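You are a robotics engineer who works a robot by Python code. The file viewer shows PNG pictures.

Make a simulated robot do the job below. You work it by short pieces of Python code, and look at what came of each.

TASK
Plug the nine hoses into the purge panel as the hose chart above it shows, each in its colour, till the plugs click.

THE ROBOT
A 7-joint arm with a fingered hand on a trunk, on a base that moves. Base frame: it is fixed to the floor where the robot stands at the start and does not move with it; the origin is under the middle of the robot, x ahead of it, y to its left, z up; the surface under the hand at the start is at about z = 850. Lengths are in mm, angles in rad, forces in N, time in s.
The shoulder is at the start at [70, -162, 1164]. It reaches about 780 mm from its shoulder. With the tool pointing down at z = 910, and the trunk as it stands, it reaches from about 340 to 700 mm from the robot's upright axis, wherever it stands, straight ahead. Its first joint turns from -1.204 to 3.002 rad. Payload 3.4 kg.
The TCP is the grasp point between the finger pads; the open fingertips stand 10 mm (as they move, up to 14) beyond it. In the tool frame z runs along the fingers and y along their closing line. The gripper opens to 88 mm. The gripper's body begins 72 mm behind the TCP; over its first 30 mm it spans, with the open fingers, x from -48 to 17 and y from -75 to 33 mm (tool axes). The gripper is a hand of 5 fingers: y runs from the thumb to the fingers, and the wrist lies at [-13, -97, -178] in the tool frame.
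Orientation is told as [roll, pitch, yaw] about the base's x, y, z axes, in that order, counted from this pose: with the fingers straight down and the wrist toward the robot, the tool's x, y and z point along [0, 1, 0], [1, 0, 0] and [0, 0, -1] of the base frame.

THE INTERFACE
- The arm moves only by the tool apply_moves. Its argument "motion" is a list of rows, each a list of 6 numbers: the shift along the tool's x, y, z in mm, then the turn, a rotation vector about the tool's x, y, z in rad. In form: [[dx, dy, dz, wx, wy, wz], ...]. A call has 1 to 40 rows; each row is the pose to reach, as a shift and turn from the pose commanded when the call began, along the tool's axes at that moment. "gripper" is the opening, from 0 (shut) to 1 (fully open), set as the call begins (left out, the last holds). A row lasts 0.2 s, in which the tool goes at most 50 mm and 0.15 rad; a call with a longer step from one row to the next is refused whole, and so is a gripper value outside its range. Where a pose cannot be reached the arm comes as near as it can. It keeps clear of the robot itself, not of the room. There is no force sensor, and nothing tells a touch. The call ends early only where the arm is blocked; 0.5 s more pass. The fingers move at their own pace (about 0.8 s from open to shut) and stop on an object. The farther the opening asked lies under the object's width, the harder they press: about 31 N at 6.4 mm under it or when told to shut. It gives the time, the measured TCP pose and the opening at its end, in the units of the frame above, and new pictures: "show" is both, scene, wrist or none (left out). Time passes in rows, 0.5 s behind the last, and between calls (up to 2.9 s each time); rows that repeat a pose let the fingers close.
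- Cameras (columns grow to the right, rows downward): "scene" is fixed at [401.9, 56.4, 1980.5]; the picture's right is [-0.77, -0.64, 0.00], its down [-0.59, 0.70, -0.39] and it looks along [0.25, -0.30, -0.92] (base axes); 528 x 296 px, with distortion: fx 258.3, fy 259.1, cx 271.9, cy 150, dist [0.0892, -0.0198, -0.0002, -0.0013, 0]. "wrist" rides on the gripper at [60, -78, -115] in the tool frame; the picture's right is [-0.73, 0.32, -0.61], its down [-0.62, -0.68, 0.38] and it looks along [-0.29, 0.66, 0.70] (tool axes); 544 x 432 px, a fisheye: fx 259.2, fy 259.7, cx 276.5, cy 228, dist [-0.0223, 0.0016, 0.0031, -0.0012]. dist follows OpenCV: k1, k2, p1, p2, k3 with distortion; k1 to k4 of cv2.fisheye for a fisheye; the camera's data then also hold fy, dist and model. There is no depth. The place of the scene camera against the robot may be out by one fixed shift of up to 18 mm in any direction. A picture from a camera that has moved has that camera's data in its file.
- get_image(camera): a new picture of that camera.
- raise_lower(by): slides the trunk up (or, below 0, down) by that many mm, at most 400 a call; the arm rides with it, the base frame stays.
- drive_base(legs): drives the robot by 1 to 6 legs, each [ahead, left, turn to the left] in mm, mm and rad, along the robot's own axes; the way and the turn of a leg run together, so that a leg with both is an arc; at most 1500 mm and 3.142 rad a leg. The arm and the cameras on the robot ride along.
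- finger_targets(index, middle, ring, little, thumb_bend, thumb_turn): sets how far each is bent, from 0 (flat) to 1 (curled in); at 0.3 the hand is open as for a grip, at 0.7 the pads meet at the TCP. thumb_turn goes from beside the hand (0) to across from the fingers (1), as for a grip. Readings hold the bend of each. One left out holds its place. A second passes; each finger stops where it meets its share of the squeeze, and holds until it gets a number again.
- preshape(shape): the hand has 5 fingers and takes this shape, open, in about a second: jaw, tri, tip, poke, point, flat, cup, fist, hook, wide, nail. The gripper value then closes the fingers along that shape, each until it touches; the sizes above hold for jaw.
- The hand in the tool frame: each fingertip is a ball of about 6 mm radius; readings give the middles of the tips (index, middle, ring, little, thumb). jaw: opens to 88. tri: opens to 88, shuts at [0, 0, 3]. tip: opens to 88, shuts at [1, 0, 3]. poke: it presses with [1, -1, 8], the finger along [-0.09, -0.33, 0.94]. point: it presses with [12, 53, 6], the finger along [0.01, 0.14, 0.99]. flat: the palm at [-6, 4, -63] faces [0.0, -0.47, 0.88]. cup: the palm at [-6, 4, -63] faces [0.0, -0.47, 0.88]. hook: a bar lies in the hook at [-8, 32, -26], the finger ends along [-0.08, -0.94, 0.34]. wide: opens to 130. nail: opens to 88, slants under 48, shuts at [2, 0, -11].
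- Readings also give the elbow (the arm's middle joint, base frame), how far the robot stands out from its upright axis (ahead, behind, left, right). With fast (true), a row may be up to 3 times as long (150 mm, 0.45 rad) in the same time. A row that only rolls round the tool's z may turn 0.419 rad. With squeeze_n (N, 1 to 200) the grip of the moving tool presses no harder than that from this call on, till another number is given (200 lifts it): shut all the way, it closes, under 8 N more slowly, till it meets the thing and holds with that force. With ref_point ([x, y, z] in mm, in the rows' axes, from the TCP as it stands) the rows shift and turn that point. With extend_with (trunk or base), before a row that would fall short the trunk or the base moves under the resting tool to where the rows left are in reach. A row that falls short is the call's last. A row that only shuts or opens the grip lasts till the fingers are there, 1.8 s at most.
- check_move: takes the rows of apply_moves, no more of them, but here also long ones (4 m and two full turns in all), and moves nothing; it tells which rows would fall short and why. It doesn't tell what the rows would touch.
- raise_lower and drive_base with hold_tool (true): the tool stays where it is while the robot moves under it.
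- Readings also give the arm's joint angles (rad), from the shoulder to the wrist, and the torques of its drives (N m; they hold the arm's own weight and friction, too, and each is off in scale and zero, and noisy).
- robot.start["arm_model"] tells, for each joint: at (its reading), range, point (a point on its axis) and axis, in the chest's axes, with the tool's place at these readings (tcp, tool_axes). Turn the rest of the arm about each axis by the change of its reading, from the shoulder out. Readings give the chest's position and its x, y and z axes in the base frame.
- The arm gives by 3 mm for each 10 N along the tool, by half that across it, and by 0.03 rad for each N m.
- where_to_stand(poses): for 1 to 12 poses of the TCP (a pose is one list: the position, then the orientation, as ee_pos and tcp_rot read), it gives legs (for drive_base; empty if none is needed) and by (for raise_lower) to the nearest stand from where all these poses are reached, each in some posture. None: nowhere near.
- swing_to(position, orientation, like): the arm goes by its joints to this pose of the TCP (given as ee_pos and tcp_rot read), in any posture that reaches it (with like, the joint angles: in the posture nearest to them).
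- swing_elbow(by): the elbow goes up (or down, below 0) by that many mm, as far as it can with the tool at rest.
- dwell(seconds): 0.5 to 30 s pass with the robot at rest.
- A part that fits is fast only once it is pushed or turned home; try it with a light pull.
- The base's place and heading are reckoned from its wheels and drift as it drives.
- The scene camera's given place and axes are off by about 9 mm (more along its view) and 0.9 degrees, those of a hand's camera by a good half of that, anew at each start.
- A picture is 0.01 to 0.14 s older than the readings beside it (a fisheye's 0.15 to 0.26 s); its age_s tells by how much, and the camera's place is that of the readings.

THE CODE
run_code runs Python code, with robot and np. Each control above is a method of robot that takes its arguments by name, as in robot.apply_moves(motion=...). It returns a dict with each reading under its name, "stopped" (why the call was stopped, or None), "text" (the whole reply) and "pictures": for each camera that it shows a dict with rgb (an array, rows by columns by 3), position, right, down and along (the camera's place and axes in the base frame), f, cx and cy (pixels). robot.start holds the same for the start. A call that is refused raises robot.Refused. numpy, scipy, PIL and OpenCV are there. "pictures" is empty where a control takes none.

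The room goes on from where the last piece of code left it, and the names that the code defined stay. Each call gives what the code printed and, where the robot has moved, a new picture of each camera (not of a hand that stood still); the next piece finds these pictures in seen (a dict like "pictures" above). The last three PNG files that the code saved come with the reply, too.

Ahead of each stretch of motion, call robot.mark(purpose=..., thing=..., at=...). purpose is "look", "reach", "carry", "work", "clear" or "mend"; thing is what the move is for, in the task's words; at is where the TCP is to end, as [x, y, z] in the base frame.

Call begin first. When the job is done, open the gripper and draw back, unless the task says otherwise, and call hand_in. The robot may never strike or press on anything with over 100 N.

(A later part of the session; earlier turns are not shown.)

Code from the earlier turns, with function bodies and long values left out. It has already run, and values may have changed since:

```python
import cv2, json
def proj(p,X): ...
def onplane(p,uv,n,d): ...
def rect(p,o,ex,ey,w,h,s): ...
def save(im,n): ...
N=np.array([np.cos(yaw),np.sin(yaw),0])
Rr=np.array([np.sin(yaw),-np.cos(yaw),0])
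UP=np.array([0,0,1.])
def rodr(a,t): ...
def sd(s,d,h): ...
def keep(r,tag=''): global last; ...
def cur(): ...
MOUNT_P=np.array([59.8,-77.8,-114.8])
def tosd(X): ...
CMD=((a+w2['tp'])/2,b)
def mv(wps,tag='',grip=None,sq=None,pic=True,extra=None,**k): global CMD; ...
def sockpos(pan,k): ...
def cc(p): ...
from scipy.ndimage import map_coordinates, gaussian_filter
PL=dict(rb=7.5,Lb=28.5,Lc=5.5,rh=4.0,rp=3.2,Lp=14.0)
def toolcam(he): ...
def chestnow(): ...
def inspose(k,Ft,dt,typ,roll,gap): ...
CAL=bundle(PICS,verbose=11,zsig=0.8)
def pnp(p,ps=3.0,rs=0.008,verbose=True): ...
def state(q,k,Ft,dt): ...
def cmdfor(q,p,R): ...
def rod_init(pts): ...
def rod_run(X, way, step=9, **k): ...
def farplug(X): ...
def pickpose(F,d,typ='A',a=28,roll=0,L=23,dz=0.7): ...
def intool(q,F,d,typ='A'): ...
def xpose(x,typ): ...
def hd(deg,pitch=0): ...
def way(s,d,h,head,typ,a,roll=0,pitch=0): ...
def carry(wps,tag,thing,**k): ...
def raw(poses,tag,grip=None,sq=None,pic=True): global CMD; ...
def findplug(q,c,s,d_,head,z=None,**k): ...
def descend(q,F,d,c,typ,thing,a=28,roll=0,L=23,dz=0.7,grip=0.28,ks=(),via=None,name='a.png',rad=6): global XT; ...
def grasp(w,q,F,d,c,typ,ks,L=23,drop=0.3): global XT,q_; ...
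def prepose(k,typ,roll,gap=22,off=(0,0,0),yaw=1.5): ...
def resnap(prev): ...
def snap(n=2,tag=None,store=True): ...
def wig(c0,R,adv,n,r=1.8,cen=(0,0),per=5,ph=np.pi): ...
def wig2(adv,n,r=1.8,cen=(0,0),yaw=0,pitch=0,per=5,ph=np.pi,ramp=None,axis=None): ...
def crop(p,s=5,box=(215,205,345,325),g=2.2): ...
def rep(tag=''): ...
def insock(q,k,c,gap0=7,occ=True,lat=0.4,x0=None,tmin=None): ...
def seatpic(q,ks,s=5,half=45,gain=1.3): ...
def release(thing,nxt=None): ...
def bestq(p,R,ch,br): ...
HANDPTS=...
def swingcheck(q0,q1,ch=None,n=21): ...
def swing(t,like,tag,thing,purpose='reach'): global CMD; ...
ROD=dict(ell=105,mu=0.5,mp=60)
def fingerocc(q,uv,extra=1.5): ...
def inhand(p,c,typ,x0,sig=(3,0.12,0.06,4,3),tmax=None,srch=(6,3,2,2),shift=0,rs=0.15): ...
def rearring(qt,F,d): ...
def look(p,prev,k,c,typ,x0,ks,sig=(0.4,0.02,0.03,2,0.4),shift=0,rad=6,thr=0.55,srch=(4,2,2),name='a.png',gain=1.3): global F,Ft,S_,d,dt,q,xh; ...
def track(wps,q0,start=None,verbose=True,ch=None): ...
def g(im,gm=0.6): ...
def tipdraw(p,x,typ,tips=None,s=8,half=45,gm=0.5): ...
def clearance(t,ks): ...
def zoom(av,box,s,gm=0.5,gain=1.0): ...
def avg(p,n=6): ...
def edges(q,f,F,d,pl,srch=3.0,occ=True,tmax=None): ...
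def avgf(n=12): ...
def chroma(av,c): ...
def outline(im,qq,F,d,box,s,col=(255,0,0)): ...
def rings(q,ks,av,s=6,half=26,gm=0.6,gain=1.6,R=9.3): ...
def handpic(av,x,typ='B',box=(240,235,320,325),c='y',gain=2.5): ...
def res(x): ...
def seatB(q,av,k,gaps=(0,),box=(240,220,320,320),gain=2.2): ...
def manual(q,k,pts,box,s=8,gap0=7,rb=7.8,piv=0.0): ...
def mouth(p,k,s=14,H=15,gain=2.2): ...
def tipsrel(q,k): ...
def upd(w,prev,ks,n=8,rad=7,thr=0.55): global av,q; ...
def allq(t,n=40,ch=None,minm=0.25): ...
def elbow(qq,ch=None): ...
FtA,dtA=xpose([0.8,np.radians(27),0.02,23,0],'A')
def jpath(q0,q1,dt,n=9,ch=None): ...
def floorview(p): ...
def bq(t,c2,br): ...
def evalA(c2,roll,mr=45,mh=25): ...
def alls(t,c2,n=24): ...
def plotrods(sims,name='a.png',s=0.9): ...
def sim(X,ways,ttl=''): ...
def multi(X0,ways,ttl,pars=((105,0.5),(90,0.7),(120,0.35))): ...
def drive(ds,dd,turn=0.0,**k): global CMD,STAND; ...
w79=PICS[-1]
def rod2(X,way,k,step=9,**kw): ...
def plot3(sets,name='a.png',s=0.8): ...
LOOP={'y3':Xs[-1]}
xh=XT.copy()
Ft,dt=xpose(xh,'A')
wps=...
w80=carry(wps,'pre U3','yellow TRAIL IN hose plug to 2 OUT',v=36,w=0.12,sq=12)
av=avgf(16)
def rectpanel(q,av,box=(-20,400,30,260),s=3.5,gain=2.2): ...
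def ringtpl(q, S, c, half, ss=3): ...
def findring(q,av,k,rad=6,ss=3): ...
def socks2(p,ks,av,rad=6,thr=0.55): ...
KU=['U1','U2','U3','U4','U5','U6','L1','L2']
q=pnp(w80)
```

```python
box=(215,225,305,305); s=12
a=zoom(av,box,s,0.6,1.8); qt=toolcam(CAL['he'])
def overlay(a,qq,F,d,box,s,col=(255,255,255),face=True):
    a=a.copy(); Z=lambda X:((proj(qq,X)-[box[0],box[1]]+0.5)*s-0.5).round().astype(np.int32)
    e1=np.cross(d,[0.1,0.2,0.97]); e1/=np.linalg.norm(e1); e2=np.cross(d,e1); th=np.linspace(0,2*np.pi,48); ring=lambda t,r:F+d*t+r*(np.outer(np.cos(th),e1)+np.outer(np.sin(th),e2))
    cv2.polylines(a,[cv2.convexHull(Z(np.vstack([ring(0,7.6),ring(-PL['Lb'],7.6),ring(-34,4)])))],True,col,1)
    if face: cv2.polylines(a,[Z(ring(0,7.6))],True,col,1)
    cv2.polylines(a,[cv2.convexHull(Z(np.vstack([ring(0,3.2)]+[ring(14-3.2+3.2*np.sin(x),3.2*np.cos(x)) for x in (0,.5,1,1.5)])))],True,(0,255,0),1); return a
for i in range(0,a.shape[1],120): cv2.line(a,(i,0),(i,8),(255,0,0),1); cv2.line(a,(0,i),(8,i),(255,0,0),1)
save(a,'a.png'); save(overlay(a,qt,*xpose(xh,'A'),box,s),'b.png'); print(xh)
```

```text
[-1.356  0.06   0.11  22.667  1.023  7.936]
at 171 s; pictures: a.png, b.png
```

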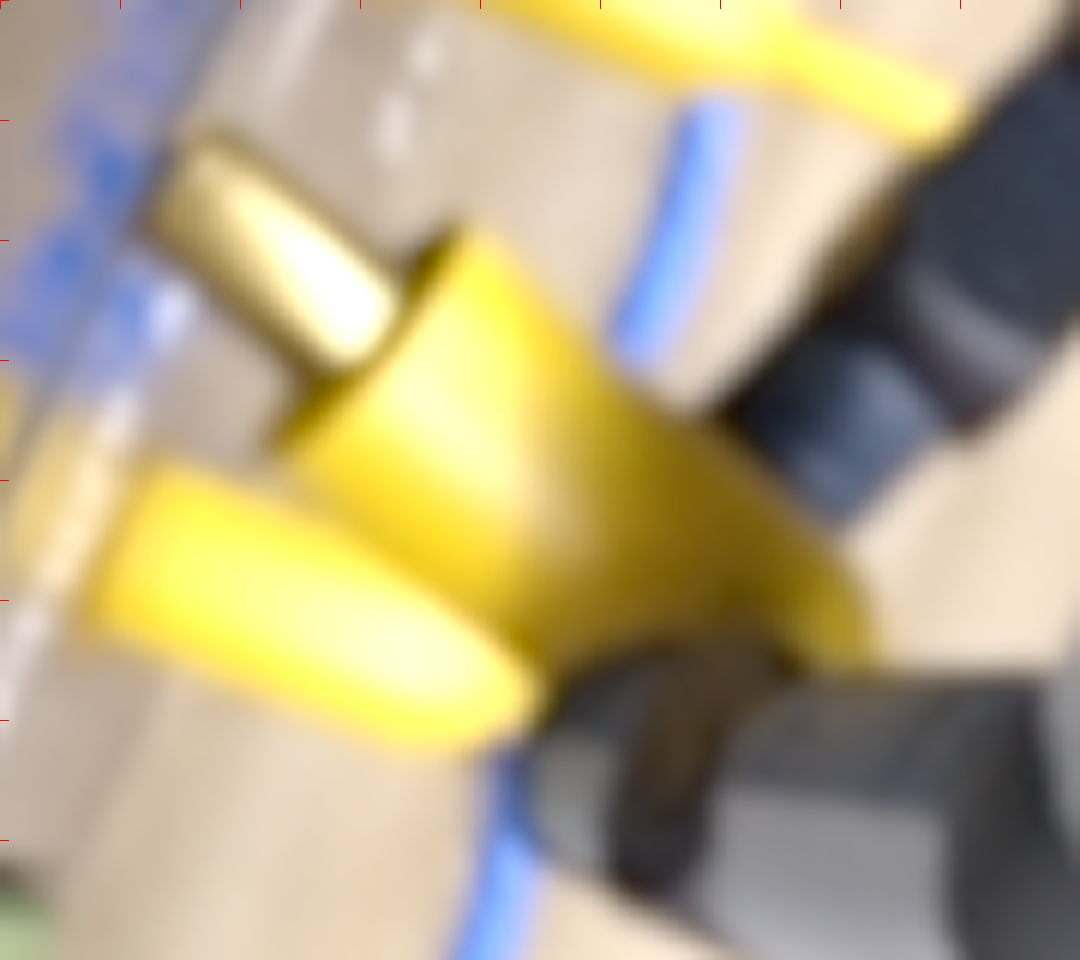

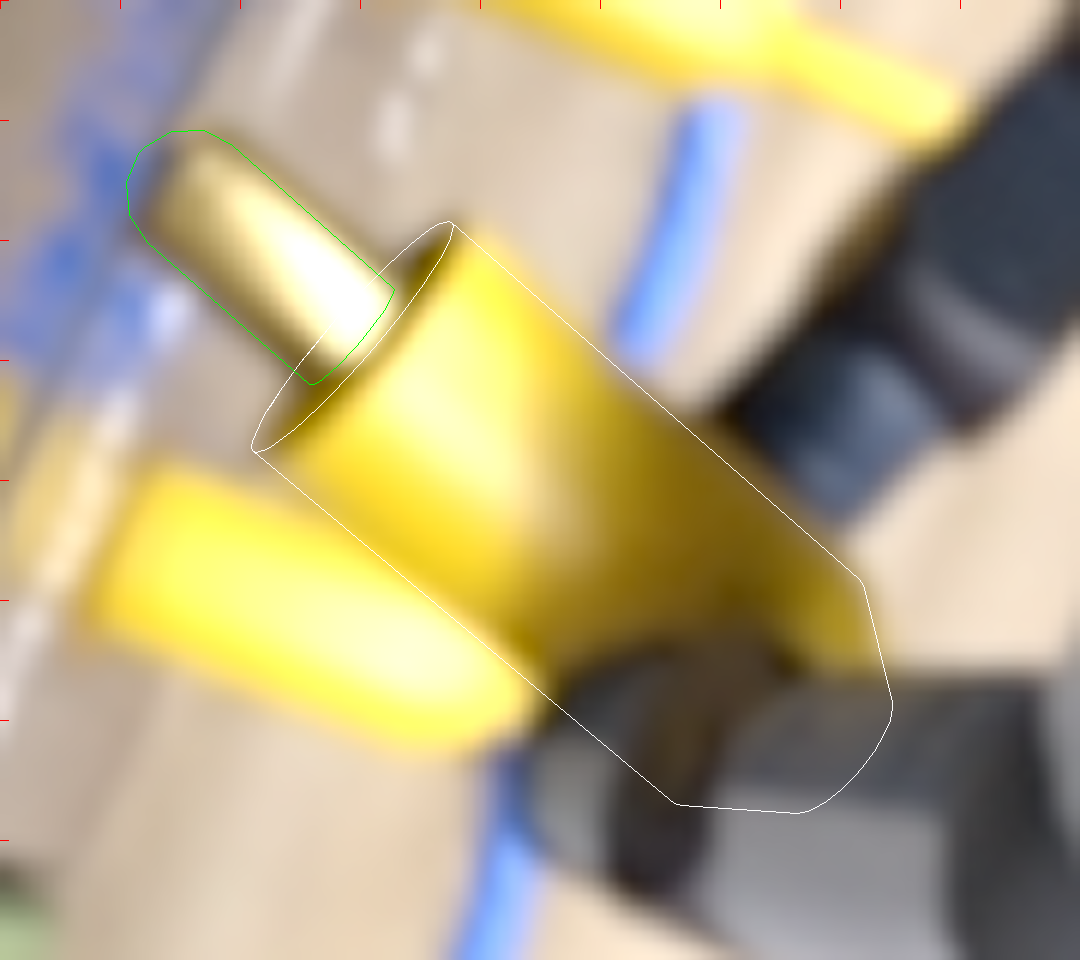

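```python
xh=np.array([-1.2,np.radians(4),np.radians(6.5),22.4,0.7]); Ft,dt=xpose(xh,'A'); F,d,S_=state(q,'U3',Ft,dt)
uax=q['tR']@np.array([np.sin(0.49),0,-np.cos(0.49)])   # the hand's own up axis
dR=rodr(uax,np.radians(4)); R=dR@q['tR']; dn=R@dt; print(np.degrees([dn@Rr,dn[2]]).round(1))
p=S_-N*2.5-R@(Ft+dt*13.5); t=cmdfor(q,p,R)
P=tosd(p+HANDPTS@R.T); print(P[:,1].min().round(),'cam',tosd(p+R@MOUNT_P).round())
robot.mark(purpose='work',thing='plug yellow hose into 2 OUT',at=[float(v) for v in t[0]+N*16+UP*10])
w81=mv([t],'near U3',v=8,w=0.04,minrows=3); FREE=last; print(last['fingertips'][0],last['fingertips'][4])
def upd2(w,prev,ks,n=10,rad=6,thr=0.55):
    global q,av
    av=avgf(n); w['rgb']=av.round().astype(np.uint8); w['tips']=np.array(last['fingertips'])
    if prev is not None: w['dp']=prev['dp'].copy()
    socks2(w,ks,av,rad=rad,thr=thr); q=pnp(w); q['tips']=np.array(last['fingertips']); return q
upd2(w81,w80,['U2','U3','U4','U5'],rad=8); F,d,S_=state(q,'U3',Ft,dt)
box=(200,215,305,305); a=zoom(av,box,9,0.6,1.6); b=overlay(a,qt,Ft,dt,box,9); u=((proj(q,S_)[0]-box[:2]+0.5)*9).astype(int); cv2.drawMarker(b,tuple(u.tolist()),(0,255,255),cv2.MARKER_CROSS,20,1); save(np.hstack([a,b]),'a.png')
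```

```text
U3 tip (right,out,up) [11.3 13.2 11.3] face [ 7.7 26.   7. ] dir deg right,up [14.6 17.8]
[11.3 19.3]
23.0 cam [171.  42. 304.]
near U3 rows 4 stopped None err [ 0.9  0.  -1.6] [-0.8  0.1 -0.9] [0.004 0.001 0.002] gap 8.0 q [-0.805, 1.623, 0.36, 1.353, -1.944, 0.934, -0.632] t 172.6
[1.9, 8.7, 4.3] [2.3, -10.7, 1.7]
U2 0.72 [-1.3  0.8]; U3 0.76 [-3.1  0.4]; U4 0.72 [-4.4  0.3]; U5 0.53 [-5.1  0.8]; 
pnp 3 rms 0.03 [ 1.1 -3.9  2.3] [  3.6   0.  -18.1] sg [0.12 0.13 0.4 ]
U3 tip (right,out,up) [1.1 3.2 2. ] face [-1.9 16.  -2.7] dir deg right,up [12.  19.3]
at 173 s; pictures: scene, wrist, a.png
```

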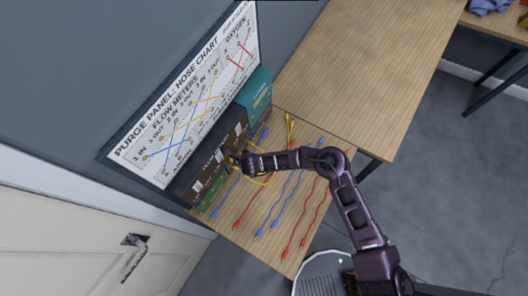

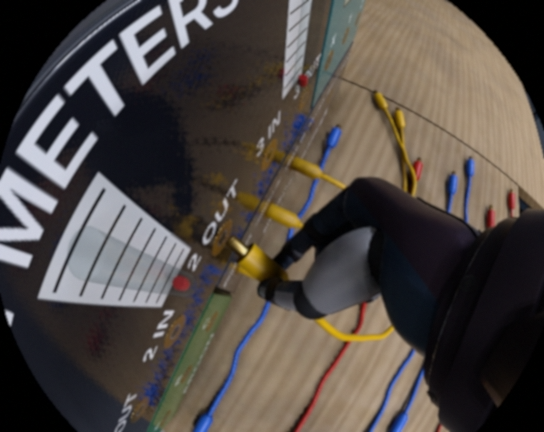

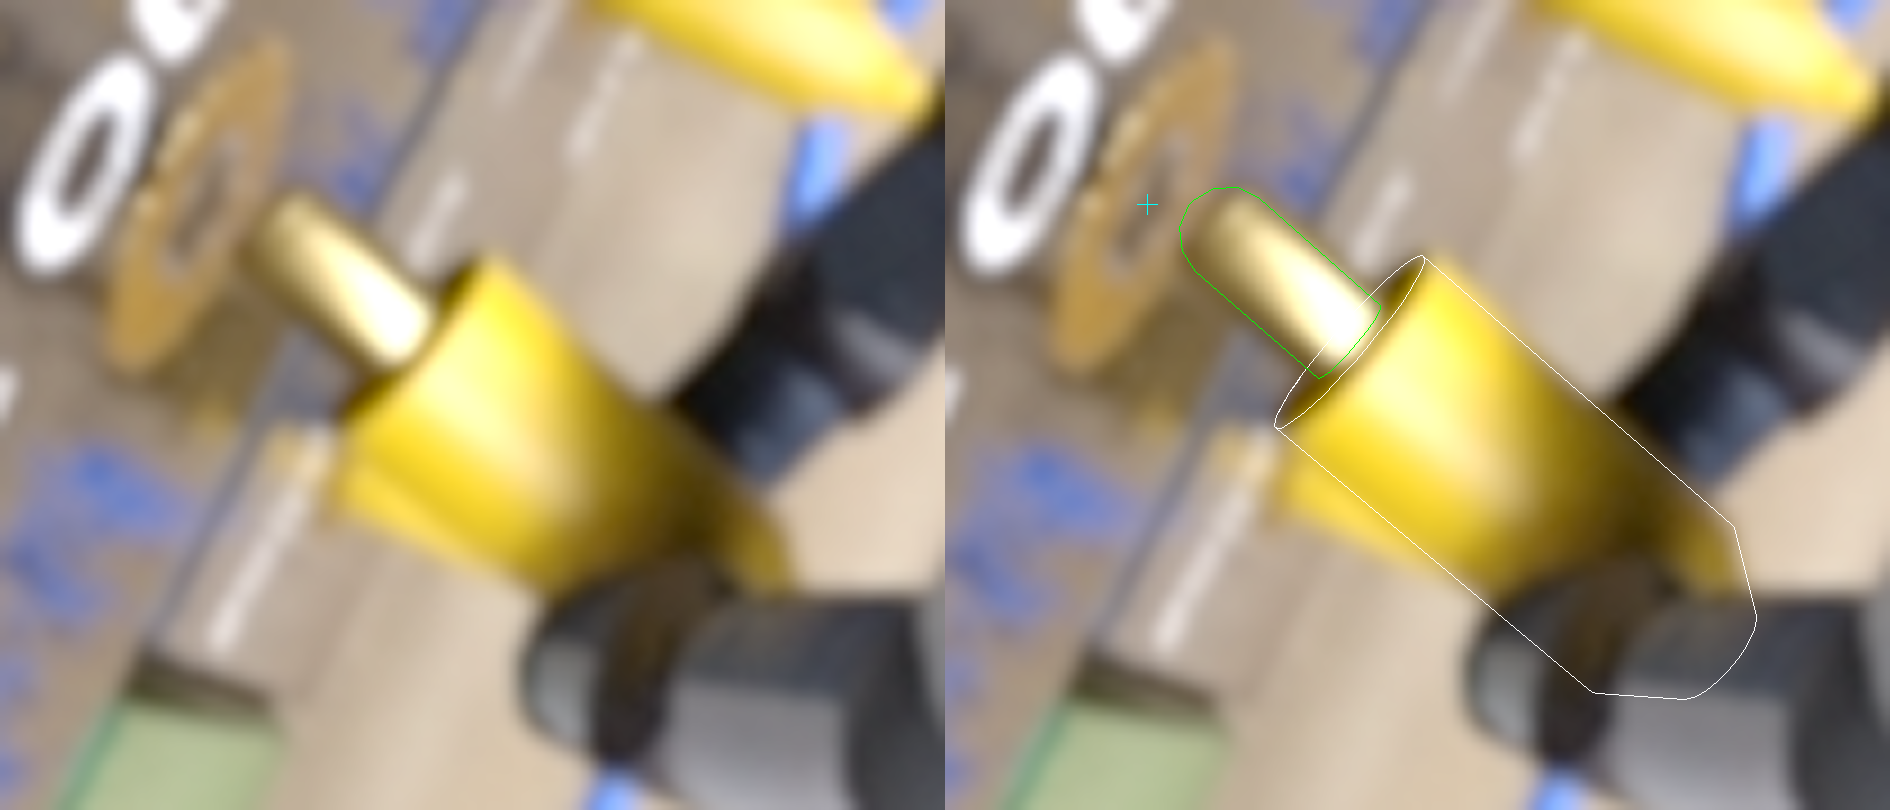

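```python
def pivot(q,k,Ft,dt,L,depth0=2.3,depth1=4.5,over=(0,1.0),n=5):
    S_=sockpos(CAL['pan'],k); d=q['tR']@dt; T=q['tp']+q['tR']@(Ft+dt*14); P0_=T-d*(L+14); c0,R0=CMD[0].copy(),CMD[1].copy(); out=[]
    e=S_-T; lat=e-N*(e@N)
    out.append((c0+lat+N*max(0,(e@N)-0.8)*0.6,R0)); out.append((c0+e+N*depth0,R0))
    d1=N-(Rr*over[0]+UP*over[1])/(L+14); d1/=np.linalg.norm(d1)
    for i in range(1,n+1):
        u=i/n; di=d*(1-u)+d1*u; di/=np.linalg.norm(di); Ti=S_+N*(depth0+(depth1-depth0)*u)
        out.append((c0+(Ti-di*(L+14))-P0_,R0))
    return out
ps=pivot(q,'U3',Ft,dt,22.4); print([ (tosd(a)-tosd(CMD[0])).round(1).tolist() for a,b in ps])
w82=raw(ps,'pivot U3'); rep()
upd2(w82,w81,['U2','U3','U4','U5'],rad=8); tipsrel(q,'U3')
ym=(last['fingertips'][4][1]+last['fingertips'][0][1])/2
xh,Ft,dt,E,e,sg,qt=inhand(w82,'y','A',[ym,np.radians(24),0.08,22,0.7],sig=(0.6,0.15,0.08,2,1.0),srch=(6,3,2,2)); F,d,S_=state(q,'U3',Ft,dt)
def showA(q,k,Ft,dt,av,box=(200,215,305,305),s=9,gain=1.6):
    qt=toolcam(CAL['he']); a=zoom(av,box,s,0.6,gain); b=overlay(a,qt,Ft,dt,box,s); u=((proj(q,sockpos(CAL['pan'],k))[0]-box[:2]+0.5)*s).astype(int); cv2.drawMarker(b,tuple(u.tolist()),(0,255,255),cv2.MARKER_CROSS,20,1); save(np.hstack([a,b]),'a.png')
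showA(q,'U3',Ft,dt,av)
```

```text
[[-1.1, -1.4, -2.0], [-1.1, -5.5, -2.0], [0.4, -4.8, 0.5], [1.9, -4.4, 3.2], [3.4, -4.2, 5.9], [5.0, -4.3, 8.6], [6.6, -4.7, 11.3]]
settling [0.32, 0.02, 0.01]
pivot U3 rows 7 stopped None err s,d,h [0.7 0.6 1.5] [-0.7  1.7 -1.5] gap 8.0 t 174.5
     idx [1.9, 8.7, 4.3] thumb [0.6, -11.2, 2.1] F push,right,up [3.6 2.5 0.6]
U2 0.7 [ 1.3 -0.4]; U3 0.54 [2.5 0.1]; U4 0.52 [ 4.1 -0.6]; U5 0.34 [ 5.  -1.9]; 
pnp 1 rms 0.01 [ 3.3 -2.5 -0.2] [-0.1  0.  -1.9] sg [0.76 0.96 2.84]
index [ 7.7 28.2 -5.3] thumb [-9.7 31.9  4. ] centre [ 0.2 30.8 -1.2]
inhand y -3.1 tilt 22.3 yaw 2.0 len 21.2 drop 0.8 rb 9.15 64 0.18 [0.5 2.  1.4 0.1 0.8]
U3 tip (right,out,up) [-3.2 -4.1  2.7] face [-3.1  9.9  1.4] dir deg right,up [-0.4  5.4]
at 175 s; pictures: scene, wrist, a.png
```

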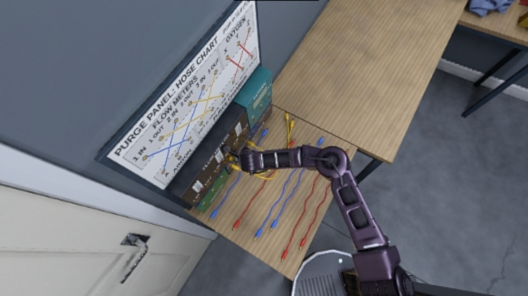

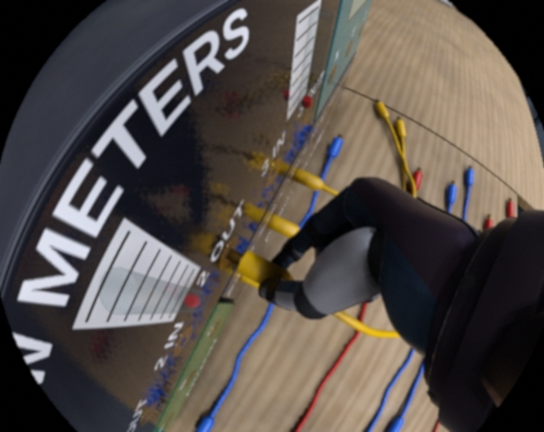

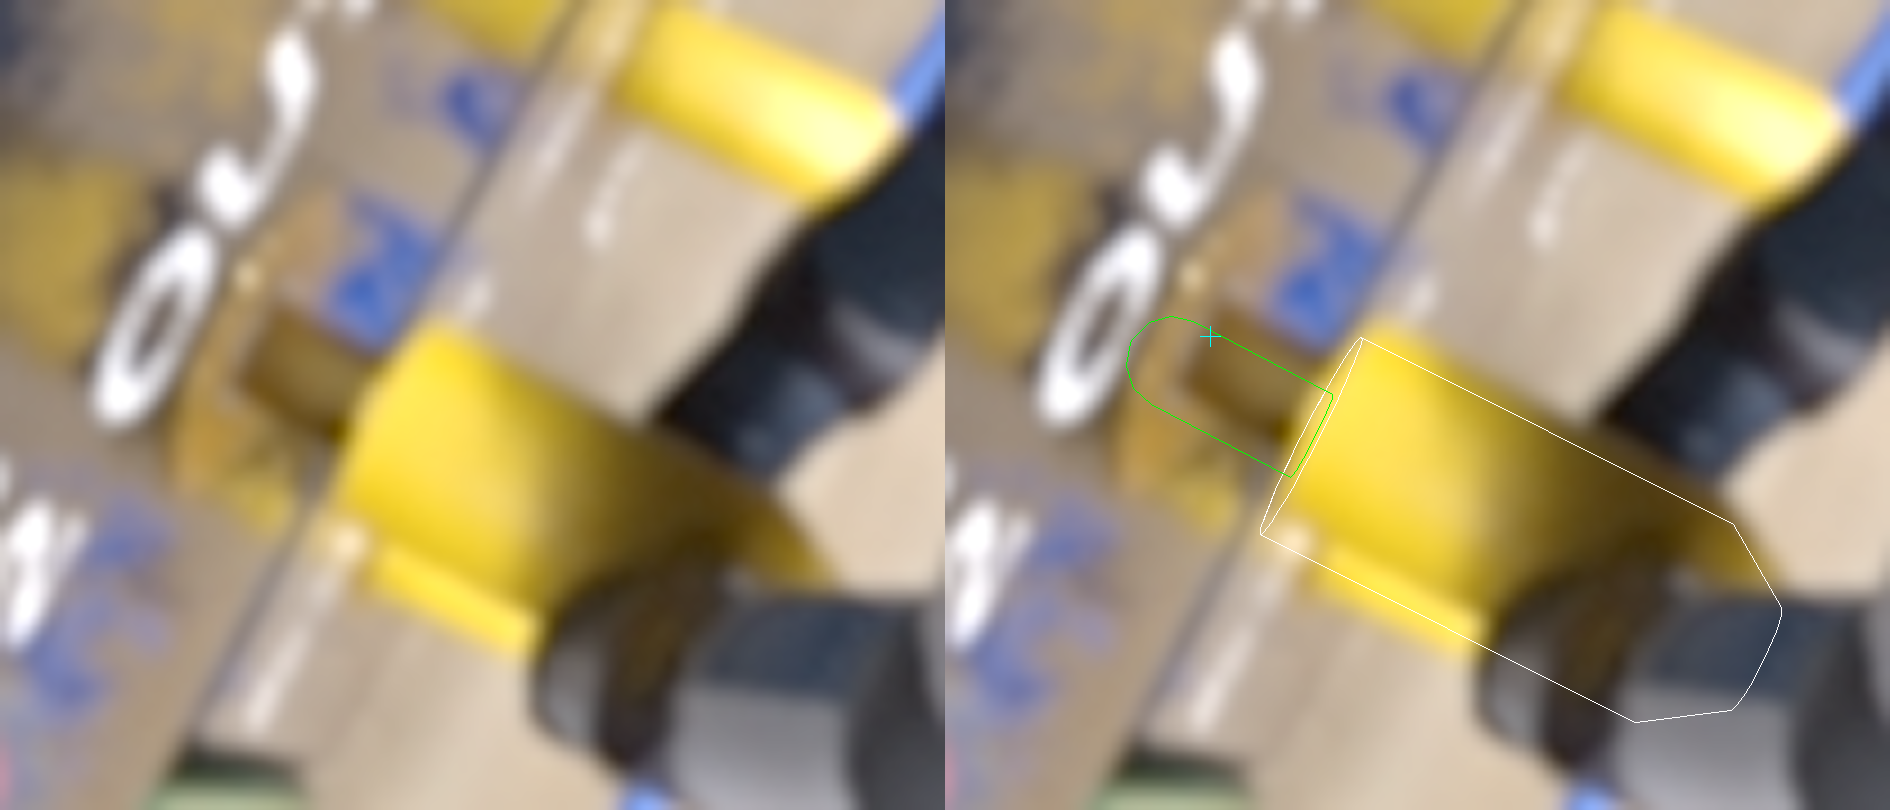

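```python
upd2(w82,w82,['U2','U3','U4'],rad=4,thr=0.48); tipsrel(q,'U3')
def squeeze(adv=1.0,up=0.0,tag='squeeze'):
    c0,R0=CMD[0].copy(),CMD[1].copy()
    raw([(c0+(N*adv+UP*up)*i/4,R0) for i in range(1,5)],tag,grip=0,sq=200,pic=False); rep()
def pushrows(a1=8,a2=6,bias=-5.5,up=0.0,r=1.3,n1=5,n2=6,per=5):
    c0,R=CMD; yv=R[:,1]-N*(R[:,1]@N); yv/=np.linalg.norm(yv); uv=np.cross(yv,N); uv=uv if uv[2]>0 else -uv; out=[]; n=n1+n2
    for i in range(n):
        u=min(1,(i+1)/n1); v=max(0,(i+1-n1)/max(n2-1,1)); v=min(v,1); a=np.pi+2*np.pi*i/per; rr=r*min(1,i/2) if i<n-1 else 0
        out.append((c0+N*(a1*u+a2*v)+yv*(bias*u+rr*np.cos(a))+uv*(up*u+rr*np.sin(a)),R))
    return out
squeeze(1.0,0.8)
w83=raw(pushrows(8,5.5,bias=-5.2,up=0.5),'push U3'); rep()
upd2(w83,w82,['U2','U4','U5'],rad=8,thr=0.45); tipsrel(q,'U3')
def seatA(q,av,k,box=(200,205,305,305),s=8,gain=1.6):
    a=zoom(av,box,s,0.6,gain); save(np.hstack([a,outline(a.copy(),q,sockpos(CAL['pan'],k),N,box,s,(255,255,255))]),'a.png')
seatA(q,av,'U3')
```

```text
U2 0.69 [0.  0.1]; U3 0.53 [-1.3  1.2]; U4 0.53 [-1.4  0.8]; 
pnp 3 rms 0.11 [ 2.8 -3.4  1.2] [13.   1.7 -3.2] sg [0.1  0.16 0.38]
index [ 8.4 28.8 -3.9] thumb [-8.9 32.5  5.6] centre [ 1.  31.4  0.3]
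squeeze rows 4 stopped None err s,d,h [0.7 1.  0. ] None gap 6.6 t 176.0
     idx [1.6, 7.7, 2.9] thumb [2.2, -8.7, 1.5] F push,right,up [6.6 2.4 1. ]
push U3 rows 11 stopped None err s,d,h [ 2.4  4.  -1.3] [ 2.8  4.4 -2.6] gap 7.3 t 178.7
     idx [0.3, 11.4, 3.6] thumb [1.6, -5.2, -0.2] F push,right,up [ 7.7  0.7 -2.8]
U2 0.35 [-0.6 -1.7]; U4 0.42 [1.6 1.3]; U5 0.44 [-0.2 -4.1]; 
index [ 9.5 18.7 -3.3] thumb [-3.8 20.5  7.2] centre [-0.5 19.7  2.2]
at 179 s; pictures: scene, wrist, a.png
```

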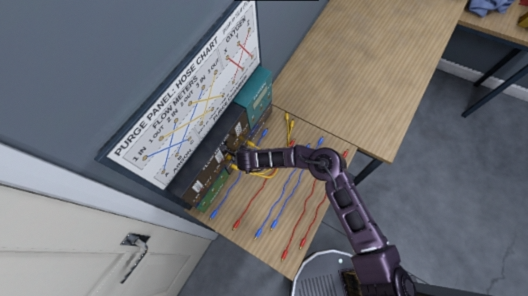

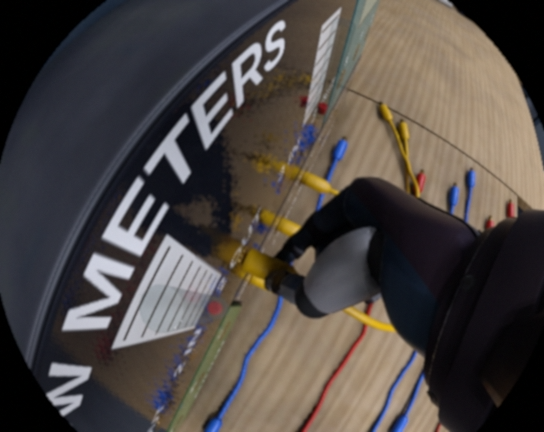

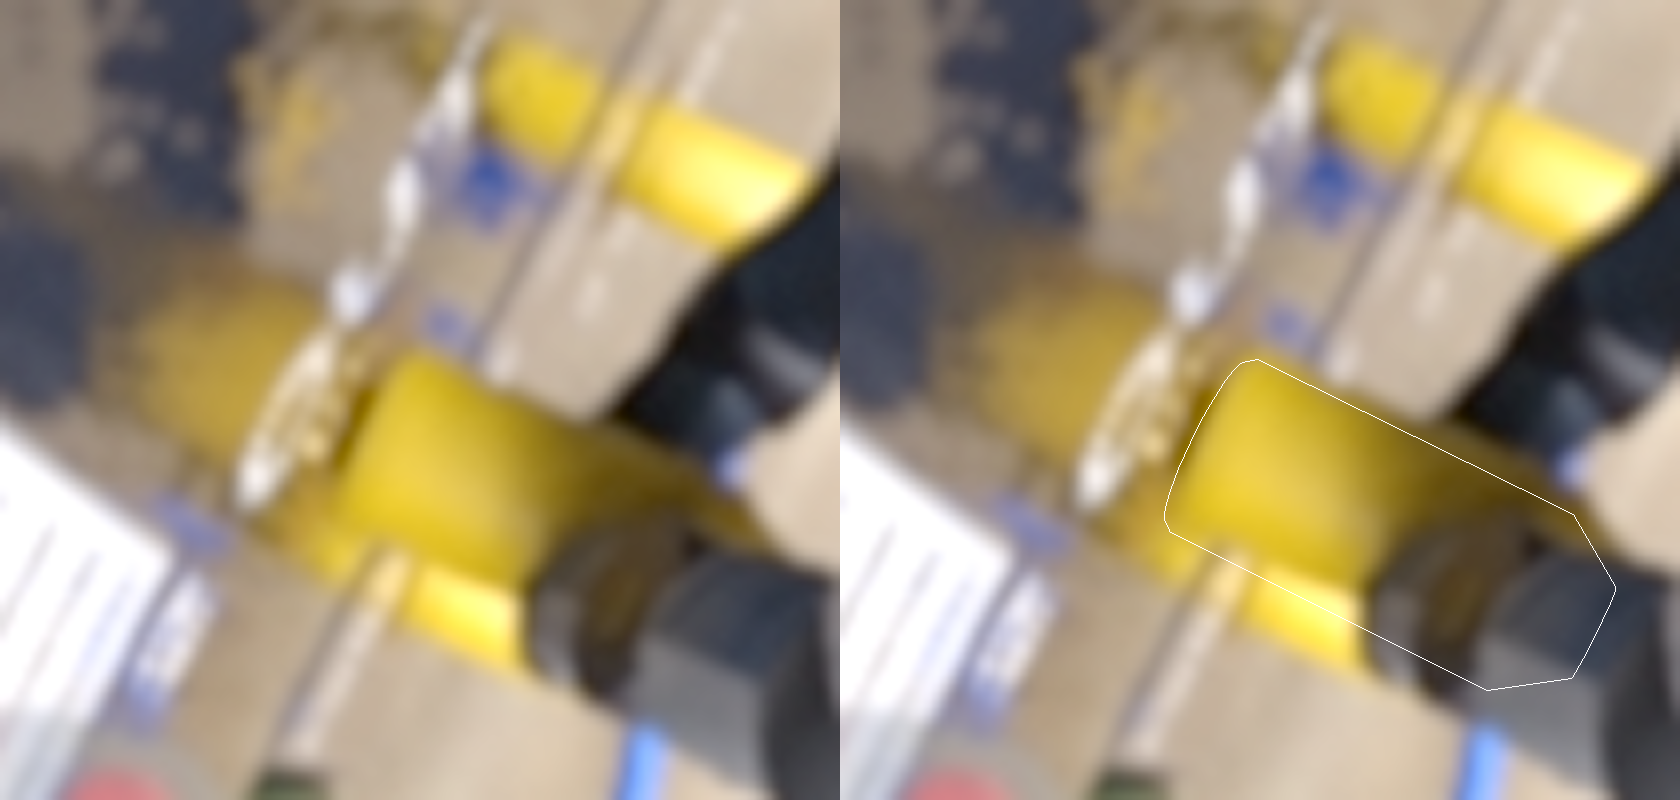

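```python
w84=raw(pushrows(5,1,bias=0.0,up=-2.3,r=0.8,n1=3,n2=2),'press U3'); rep()
upd2(w84,w83,['U2','U4','U5'],rad=6,thr=0.45); tipsrel(q,'U3'); seatA(q,av,'U3')
```

```text
press U3 rows 5 stopped None err s,d,h [ 1.8  8.5 -0.1] [3.1 9.5 0.5] gap 7.7 t 180.1
     idx [-0.2, 10.9, 2.8] thumb [-0.3, -5.2, 0.2] F push,right,up [17.9  0.2  1. ]
U2 0.4 [1.4 0.5]; U4 0.41 [1.5 1.1]; U5 0.43 [ 2.2 -4.3]; 
index [ 8.4 18.5 -2.1] thumb [-5.1 21.   6.6] centre [-1.4 18.7  2.7]
at 180 s; pictures: scene, wrist, a.png
```

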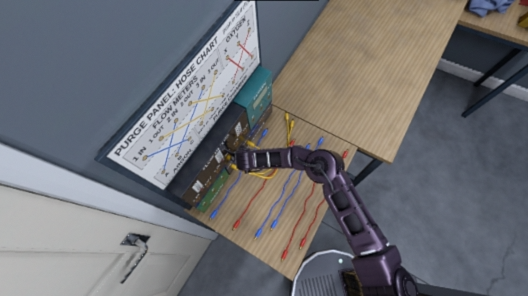

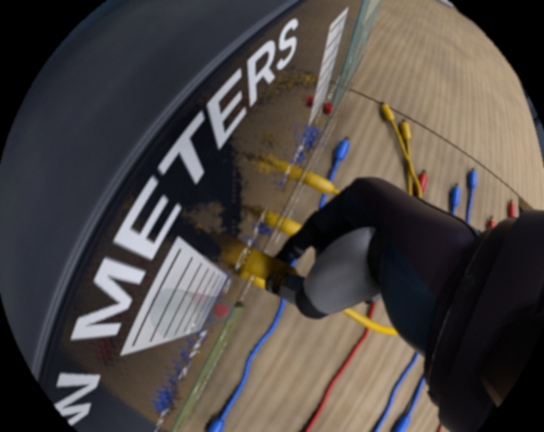

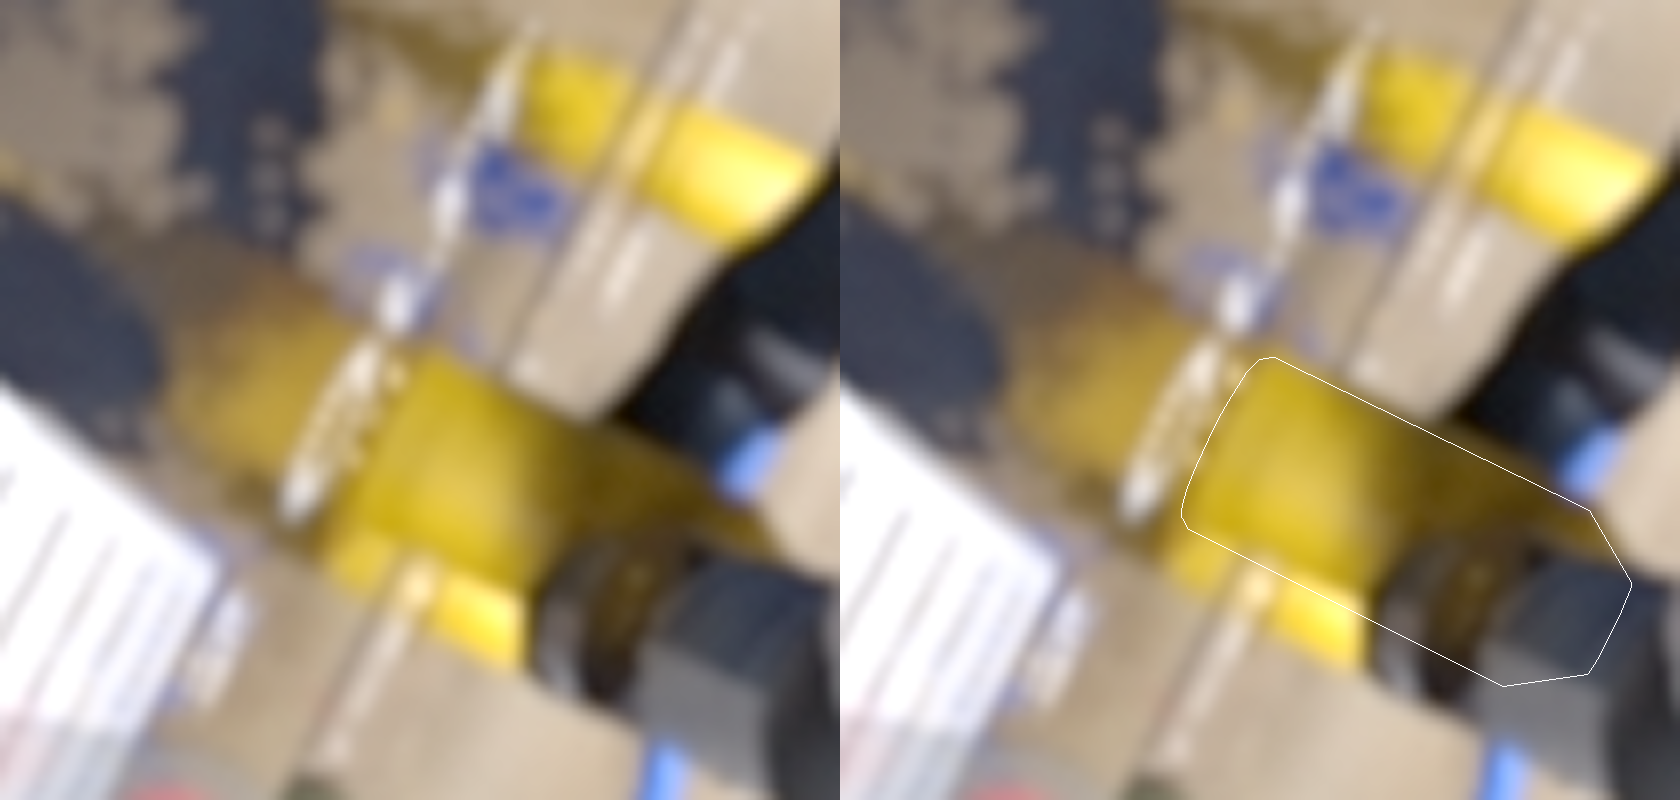

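```python
def pullrows(back=16,ybk=2.0):
    c0,R0=CMD[0].copy(),CMD[1].copy(); yv=R0[:,1]-N*(R0[:,1]@N); yv/=np.linalg.norm(yv)
    return [(c0-N*back*u+yv*ybk*u,R0) for u in (0.35,0.7,1.0)]
w85=raw(pullrows(16.5,1.0),'pull U3'); rep()
upd2(w85,w84,['U2','U4','U5'],rad=6,thr=0.45); tipsrel(q,'U3'); seatA(q,av,'U3')
qt=toolcam(CAL['he'])
for nm,uv in (('DIP',(296,234)),('PIP',(316,218)),('PIP out',(311,206)),('MCP',(362,181))):
    print(nm,[onplane(qt,np.array([uv],float),[1,0,0],x_)[0].round(0).tolist() for x_ in (2,8)])
```

```text
pull U3 rows 3 stopped None err s,d,h [-1.2 -3.8 -1.5] [ 0.1 -4.3 -0.4] gap 8.1 t 181.0
     idx [-0.2, 10.9, 2.8] thumb [3.8, -5.7, 0.1] F push,right,up [-6.7  2.6  1.1]
U2 0.37 [2.4 1.4]; U4 0.38 [4.  5.1]; U5 0.36 [ 2.  -2.2]; 
index [ 6.3 21.5 -3.6] thumb [-7.1 20.6  7.2] centre [-3.4 21.8  1.3]
DIP [[2.0, 28.0, -9.0], [8.0, 17.0, -20.0]]
PIP [[2.0, 33.0, -26.0], [8.0, 22.0, -35.0]]
PIP out [[2.0, 52.0, -15.0], [8.0, 39.0, -25.0]]
MCP [[2.0, 44.0, -61.0], [8.0, 32.0, -67.0]]
at 181 s; pictures: scene, wrist, a.png
```

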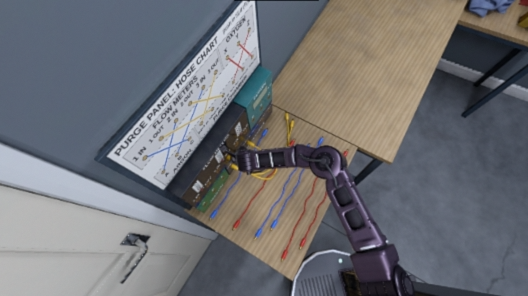

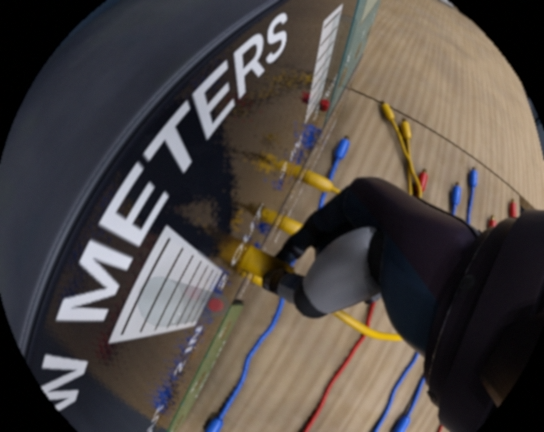

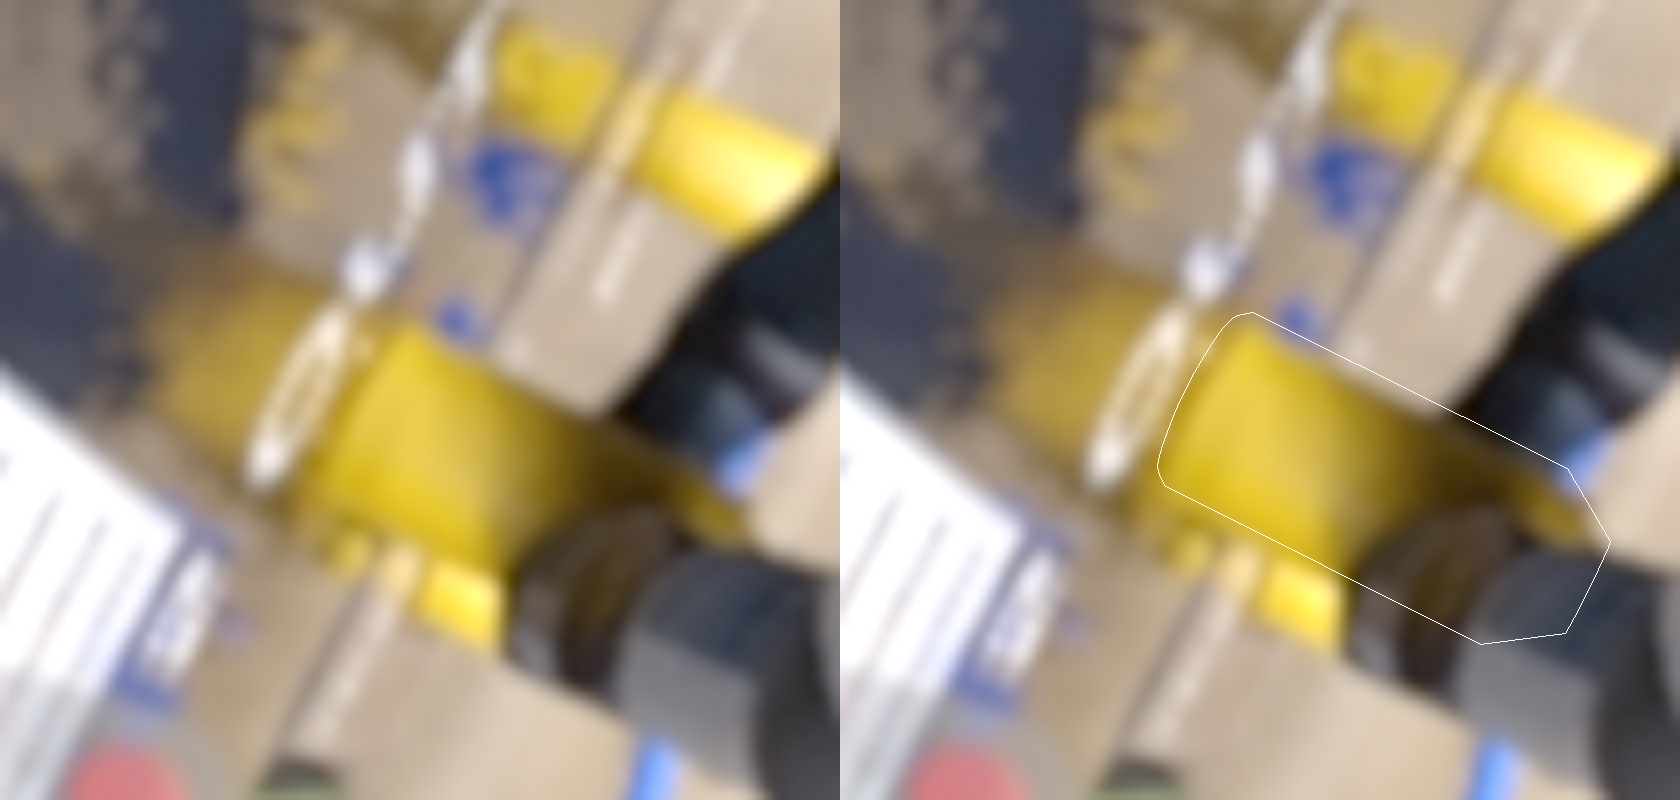

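```python
X0=rod_init([(-29.5,39),(439,27)])
def multi(X0,ways,ttl,pars=((105,0.5),(90,0.7),(120,0.35))):
    out=[]
    for ell,mu in pars:
        X=X0; Xs=[X]; T=[]
        for a in ways:
            X,tr=rod_run(X,a,ell=ell,mu=mu,mp=60); Xs.append(X); T.append(tr)
        print(ttl,ell,mu,'after pull',farplug(Xs[1]),'end',farplug(X),'h behind',X[-2:-8:-1,2].round()); out.append((Xs,np.vstack(T),'%s %d %.2f'%(ttl,ell,mu)))
    return out
C_=[[(-6,39,8,90),(-70,100,45,108),(-150,220,80,120),(-150,350,110,128)],[(-150,350,110,128),(-30,400,190,105),(130,370,220,70),(245,250,200,25),(258,120,175,3),(258,45,160,0,15)]]
D_=[[(-6,39,8,90),(-90,90,45,105),(-200,190,80,115),(-200,330,100,125)],[(-200,330,100,125),(-60,380,170,105),(100,350,200,70),(235,240,190,25),(258,120,175,3),(258,45,160,0,15)]]
sims=multi(X0,C_,'C')+multi(X0,D_,'D'); plotrods(sims,s=0.7)
for nm,t in (('b1L r-10',way(-6,39,8,89,'A',28,-10)),('b1L r0',way(-6,39,8,89,'A',28,0)),('p1',way(-150,220,80,120,'A',28)),('p2',way(-150,350,110,128,'A',28)),('p2b',way(-200,330,100,125,'A',28)),('p3',way(-30,400,190,105,'A',28)),('p4',way(130,370,220,70,'A',28,20)),('p5',way(245,250,200,25,'A',28,30))):
    m,qq=bq(t,chestnow(),1); print(nm,round(m,2),None if qq is None else qq.round(2))
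```

```text
C 105 0.5 after pull (array([153.,  78.,   8.]), -48) end (array([106., 165.,   8.]), 54) h behind [7. 6. 5. 4. 3. 3.]
C 90 0.7 after pull (array([153.,  79.,   8.]), -49) end (array([124., 119.,   8.]), 22) h behind [7. 6. 5. 4. 4. 3.]
C 120 0.35 after pull (array([154.,  77.,   8.]), -47) end (array([ 91., 228.,   8.]), 82) h behind [7. 6. 5. 4. 3. 3.]
D 105 0.5 after pull (array([119.,  71.,   8.]), -51) end (array([ 91., 120.,   8.]), 40) h behind [7. 6. 5. 4. 3. 3.]
D 90 0.7 after pull (array([119.,  72.,   8.]), -53) end (array([100.,  86.,   8.]), 21) h behind [7. 6. 5. 4. 4. 3.]
D 120 0.35 after pull (array([119.,  70.,   8.]), -50) end (array([ 75., 165.,   8.]), 64) h behind [7. 6. 5. 4. 3. 3.]
b1L r-10 0.19 [ 0.28  0.98 -0.57  1.05 -2.37  0.19 -2.11]
b1L r0 0.3 [ 0.47  1.03 -0.81  0.96 -1.77  0.3  -2.51]
p1 0.53 [ 0.4   1.18 -0.84  1.81 -2.3   0.53 -2.06]
p2 0.22 [-0.19  0.93 -0.19  2.29 -2.45  0.93 -2.22]
p2b 0.3 [ 0.09  0.87 -0.45  2.16 -2.56  0.97 -2.08]
p3 -0.89 [ 1.66  2.07 -2.32  2.51 -2.65  0.5  -1.65]
p4 -0.14 [ 0.72  2.46 -1.67  2.51 -2.39  0.21 -1.13]
p5 0.28 [ 0.65  2.29 -1.59  2.06 -1.78  0.29 -0.93]
at 181 s; pictures: a.png
```

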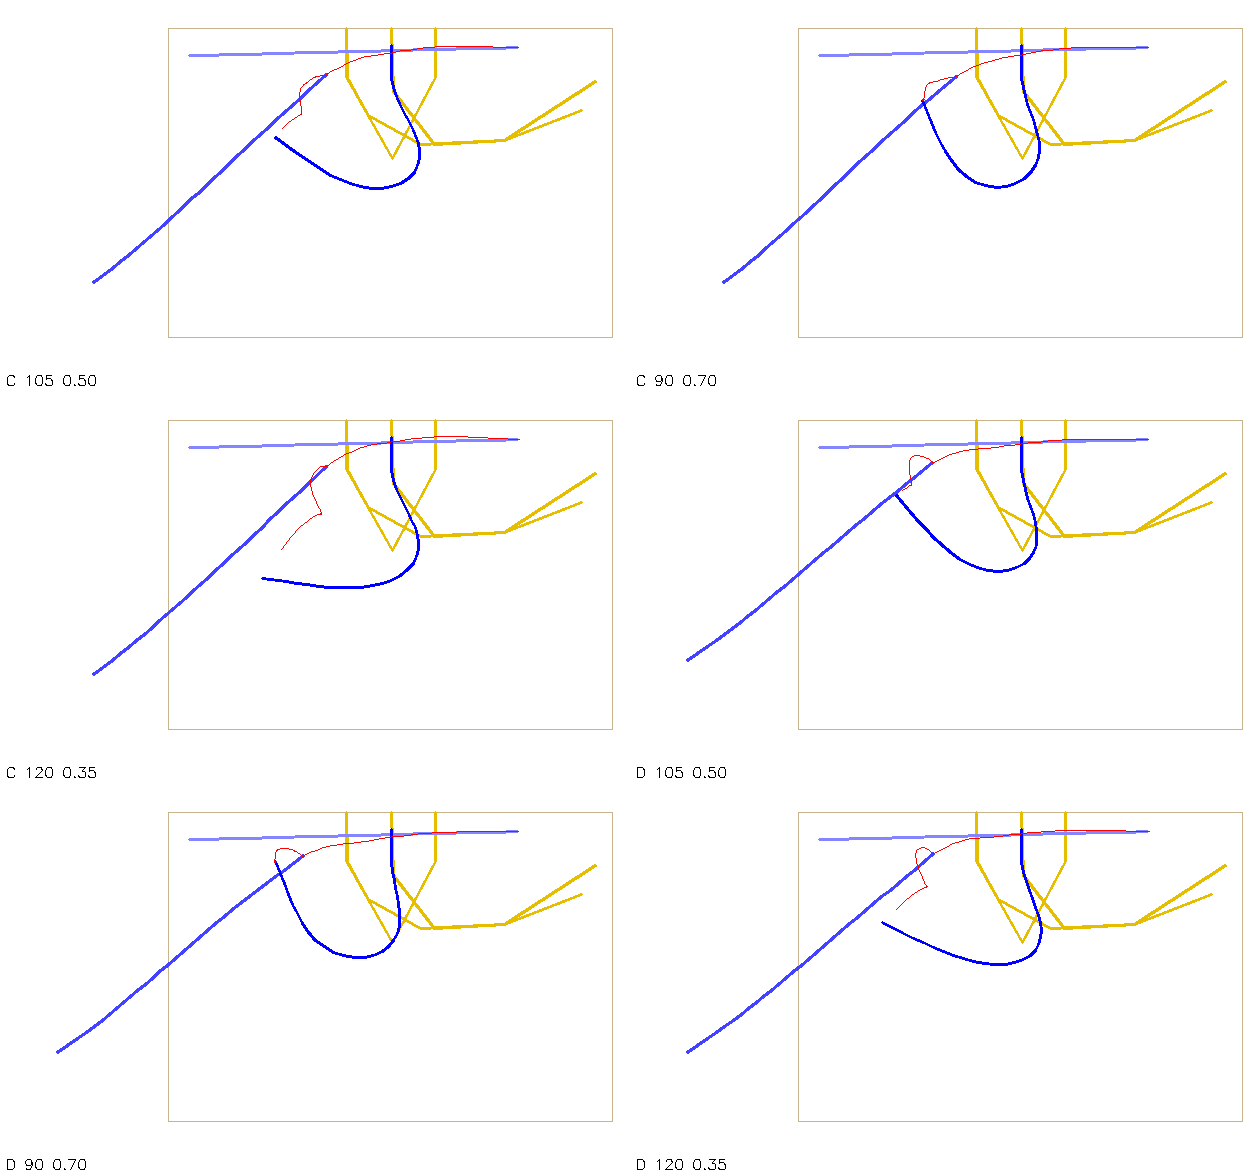

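```python
E_=[[(-6,39,8,90),(-85,90,45,104),(-185,190,80,113),(-190,320,100,120)],[(-190,320,100,120),(-85,310,140,98),(60,275,175,62),(205,215,195,28),(256,115,178,6),(258,45,160,0,15)]]
sims=multi(X0,E_,'E')
X=X0; Xs=[]
pts=[E_[0][0]]+E_[0][1:]+E_[1][1:]
for i in range(len(pts)-1):
    X,_=rod_run(X,pts[i:i+2],**ROD); Xs.append(X)
plot3([(LOOP['y3'],(230,190,0))]+[(x,(int(220-220*i/7),)*2+(255,)) for i,x in enumerate(Xs)])
t0_=way(-6,39,8,89,'A',28,-10); m,q0=bq(t0_,chestnow(),1)
wps=[way(-12,48,24,91,'A',28,-9),way(-85,95,50,104,'A',28,0),way(-185,190,80,113,'A',28),way(-190,320,100,120,'A',28),way(-85,310,140,98,'A',28,8),way(60,275,175,62,'A',28,25),way(205,215,195,28,'A',28,35),way(256,115,178,8,'A',28,30),inspose('U4',FtA,dtA,'A',24,25)]
Q=track(wps,q0,start=t0_); print(Q[::3].round(2))
```

```text
E 105 0.5 after pull (array([135.,  69.,   8.]), -52) end (array([109.,  36.,   8.]), 23) h behind [7. 6. 5. 4. 4. 3.]
E 90 0.7 after pull (array([135.,  70.,   8.]), -54) end (array([112.,  56.,   8.]), 5) h behind [7. 6. 5. 4. 4. 3.]
E 120 0.35 after pull (array([137.,  70.,   8.]), -51) end (array([132.,  48.,   8.]), 25) h behind [7. 6. 5. 4. 3. 3.]
end [-0.76  1.39  0.62  1.28 -2.06  1.12 -0.9 ] margin 0.02 max step 0.25 J6 0.25 1.39 err 0.1
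[[ 0.27  1.06 -0.61  1.19 -2.3   0.25 -2.11]
 [ 0.44  1.09 -0.76  1.35 -2.02  0.45 -2.34]
 [ 0.45  1.   -0.72  1.59 -2.32  0.64 -2.1 ]
 [ 0.31  1.   -0.66  1.92 -2.54  0.79 -1.9 ]
 [ 0.14  0.98 -0.56  2.19 -2.67  0.94 -1.82]
 [-0.22  1.21 -0.22  2.39 -2.65  1.02 -1.47]
 [-0.76  1.12  0.44  2.44 -2.45  1.11 -1.45]
 [-0.89  0.97  0.76  2.41 -2.24  1.24 -1.47]
 [-0.96  0.86  1.    2.3  -2.08  1.33 -1.45]
 [-1.01  0.8   1.18  2.12 -1.98  1.38 -1.43]
 [-0.99  0.88  1.2   1.89 -2.    1.38 -1.29]
 [-0.86  1.11  0.99  1.55 -2.13  1.29 -1.07]]
at 181 s; pictures: a.png
```

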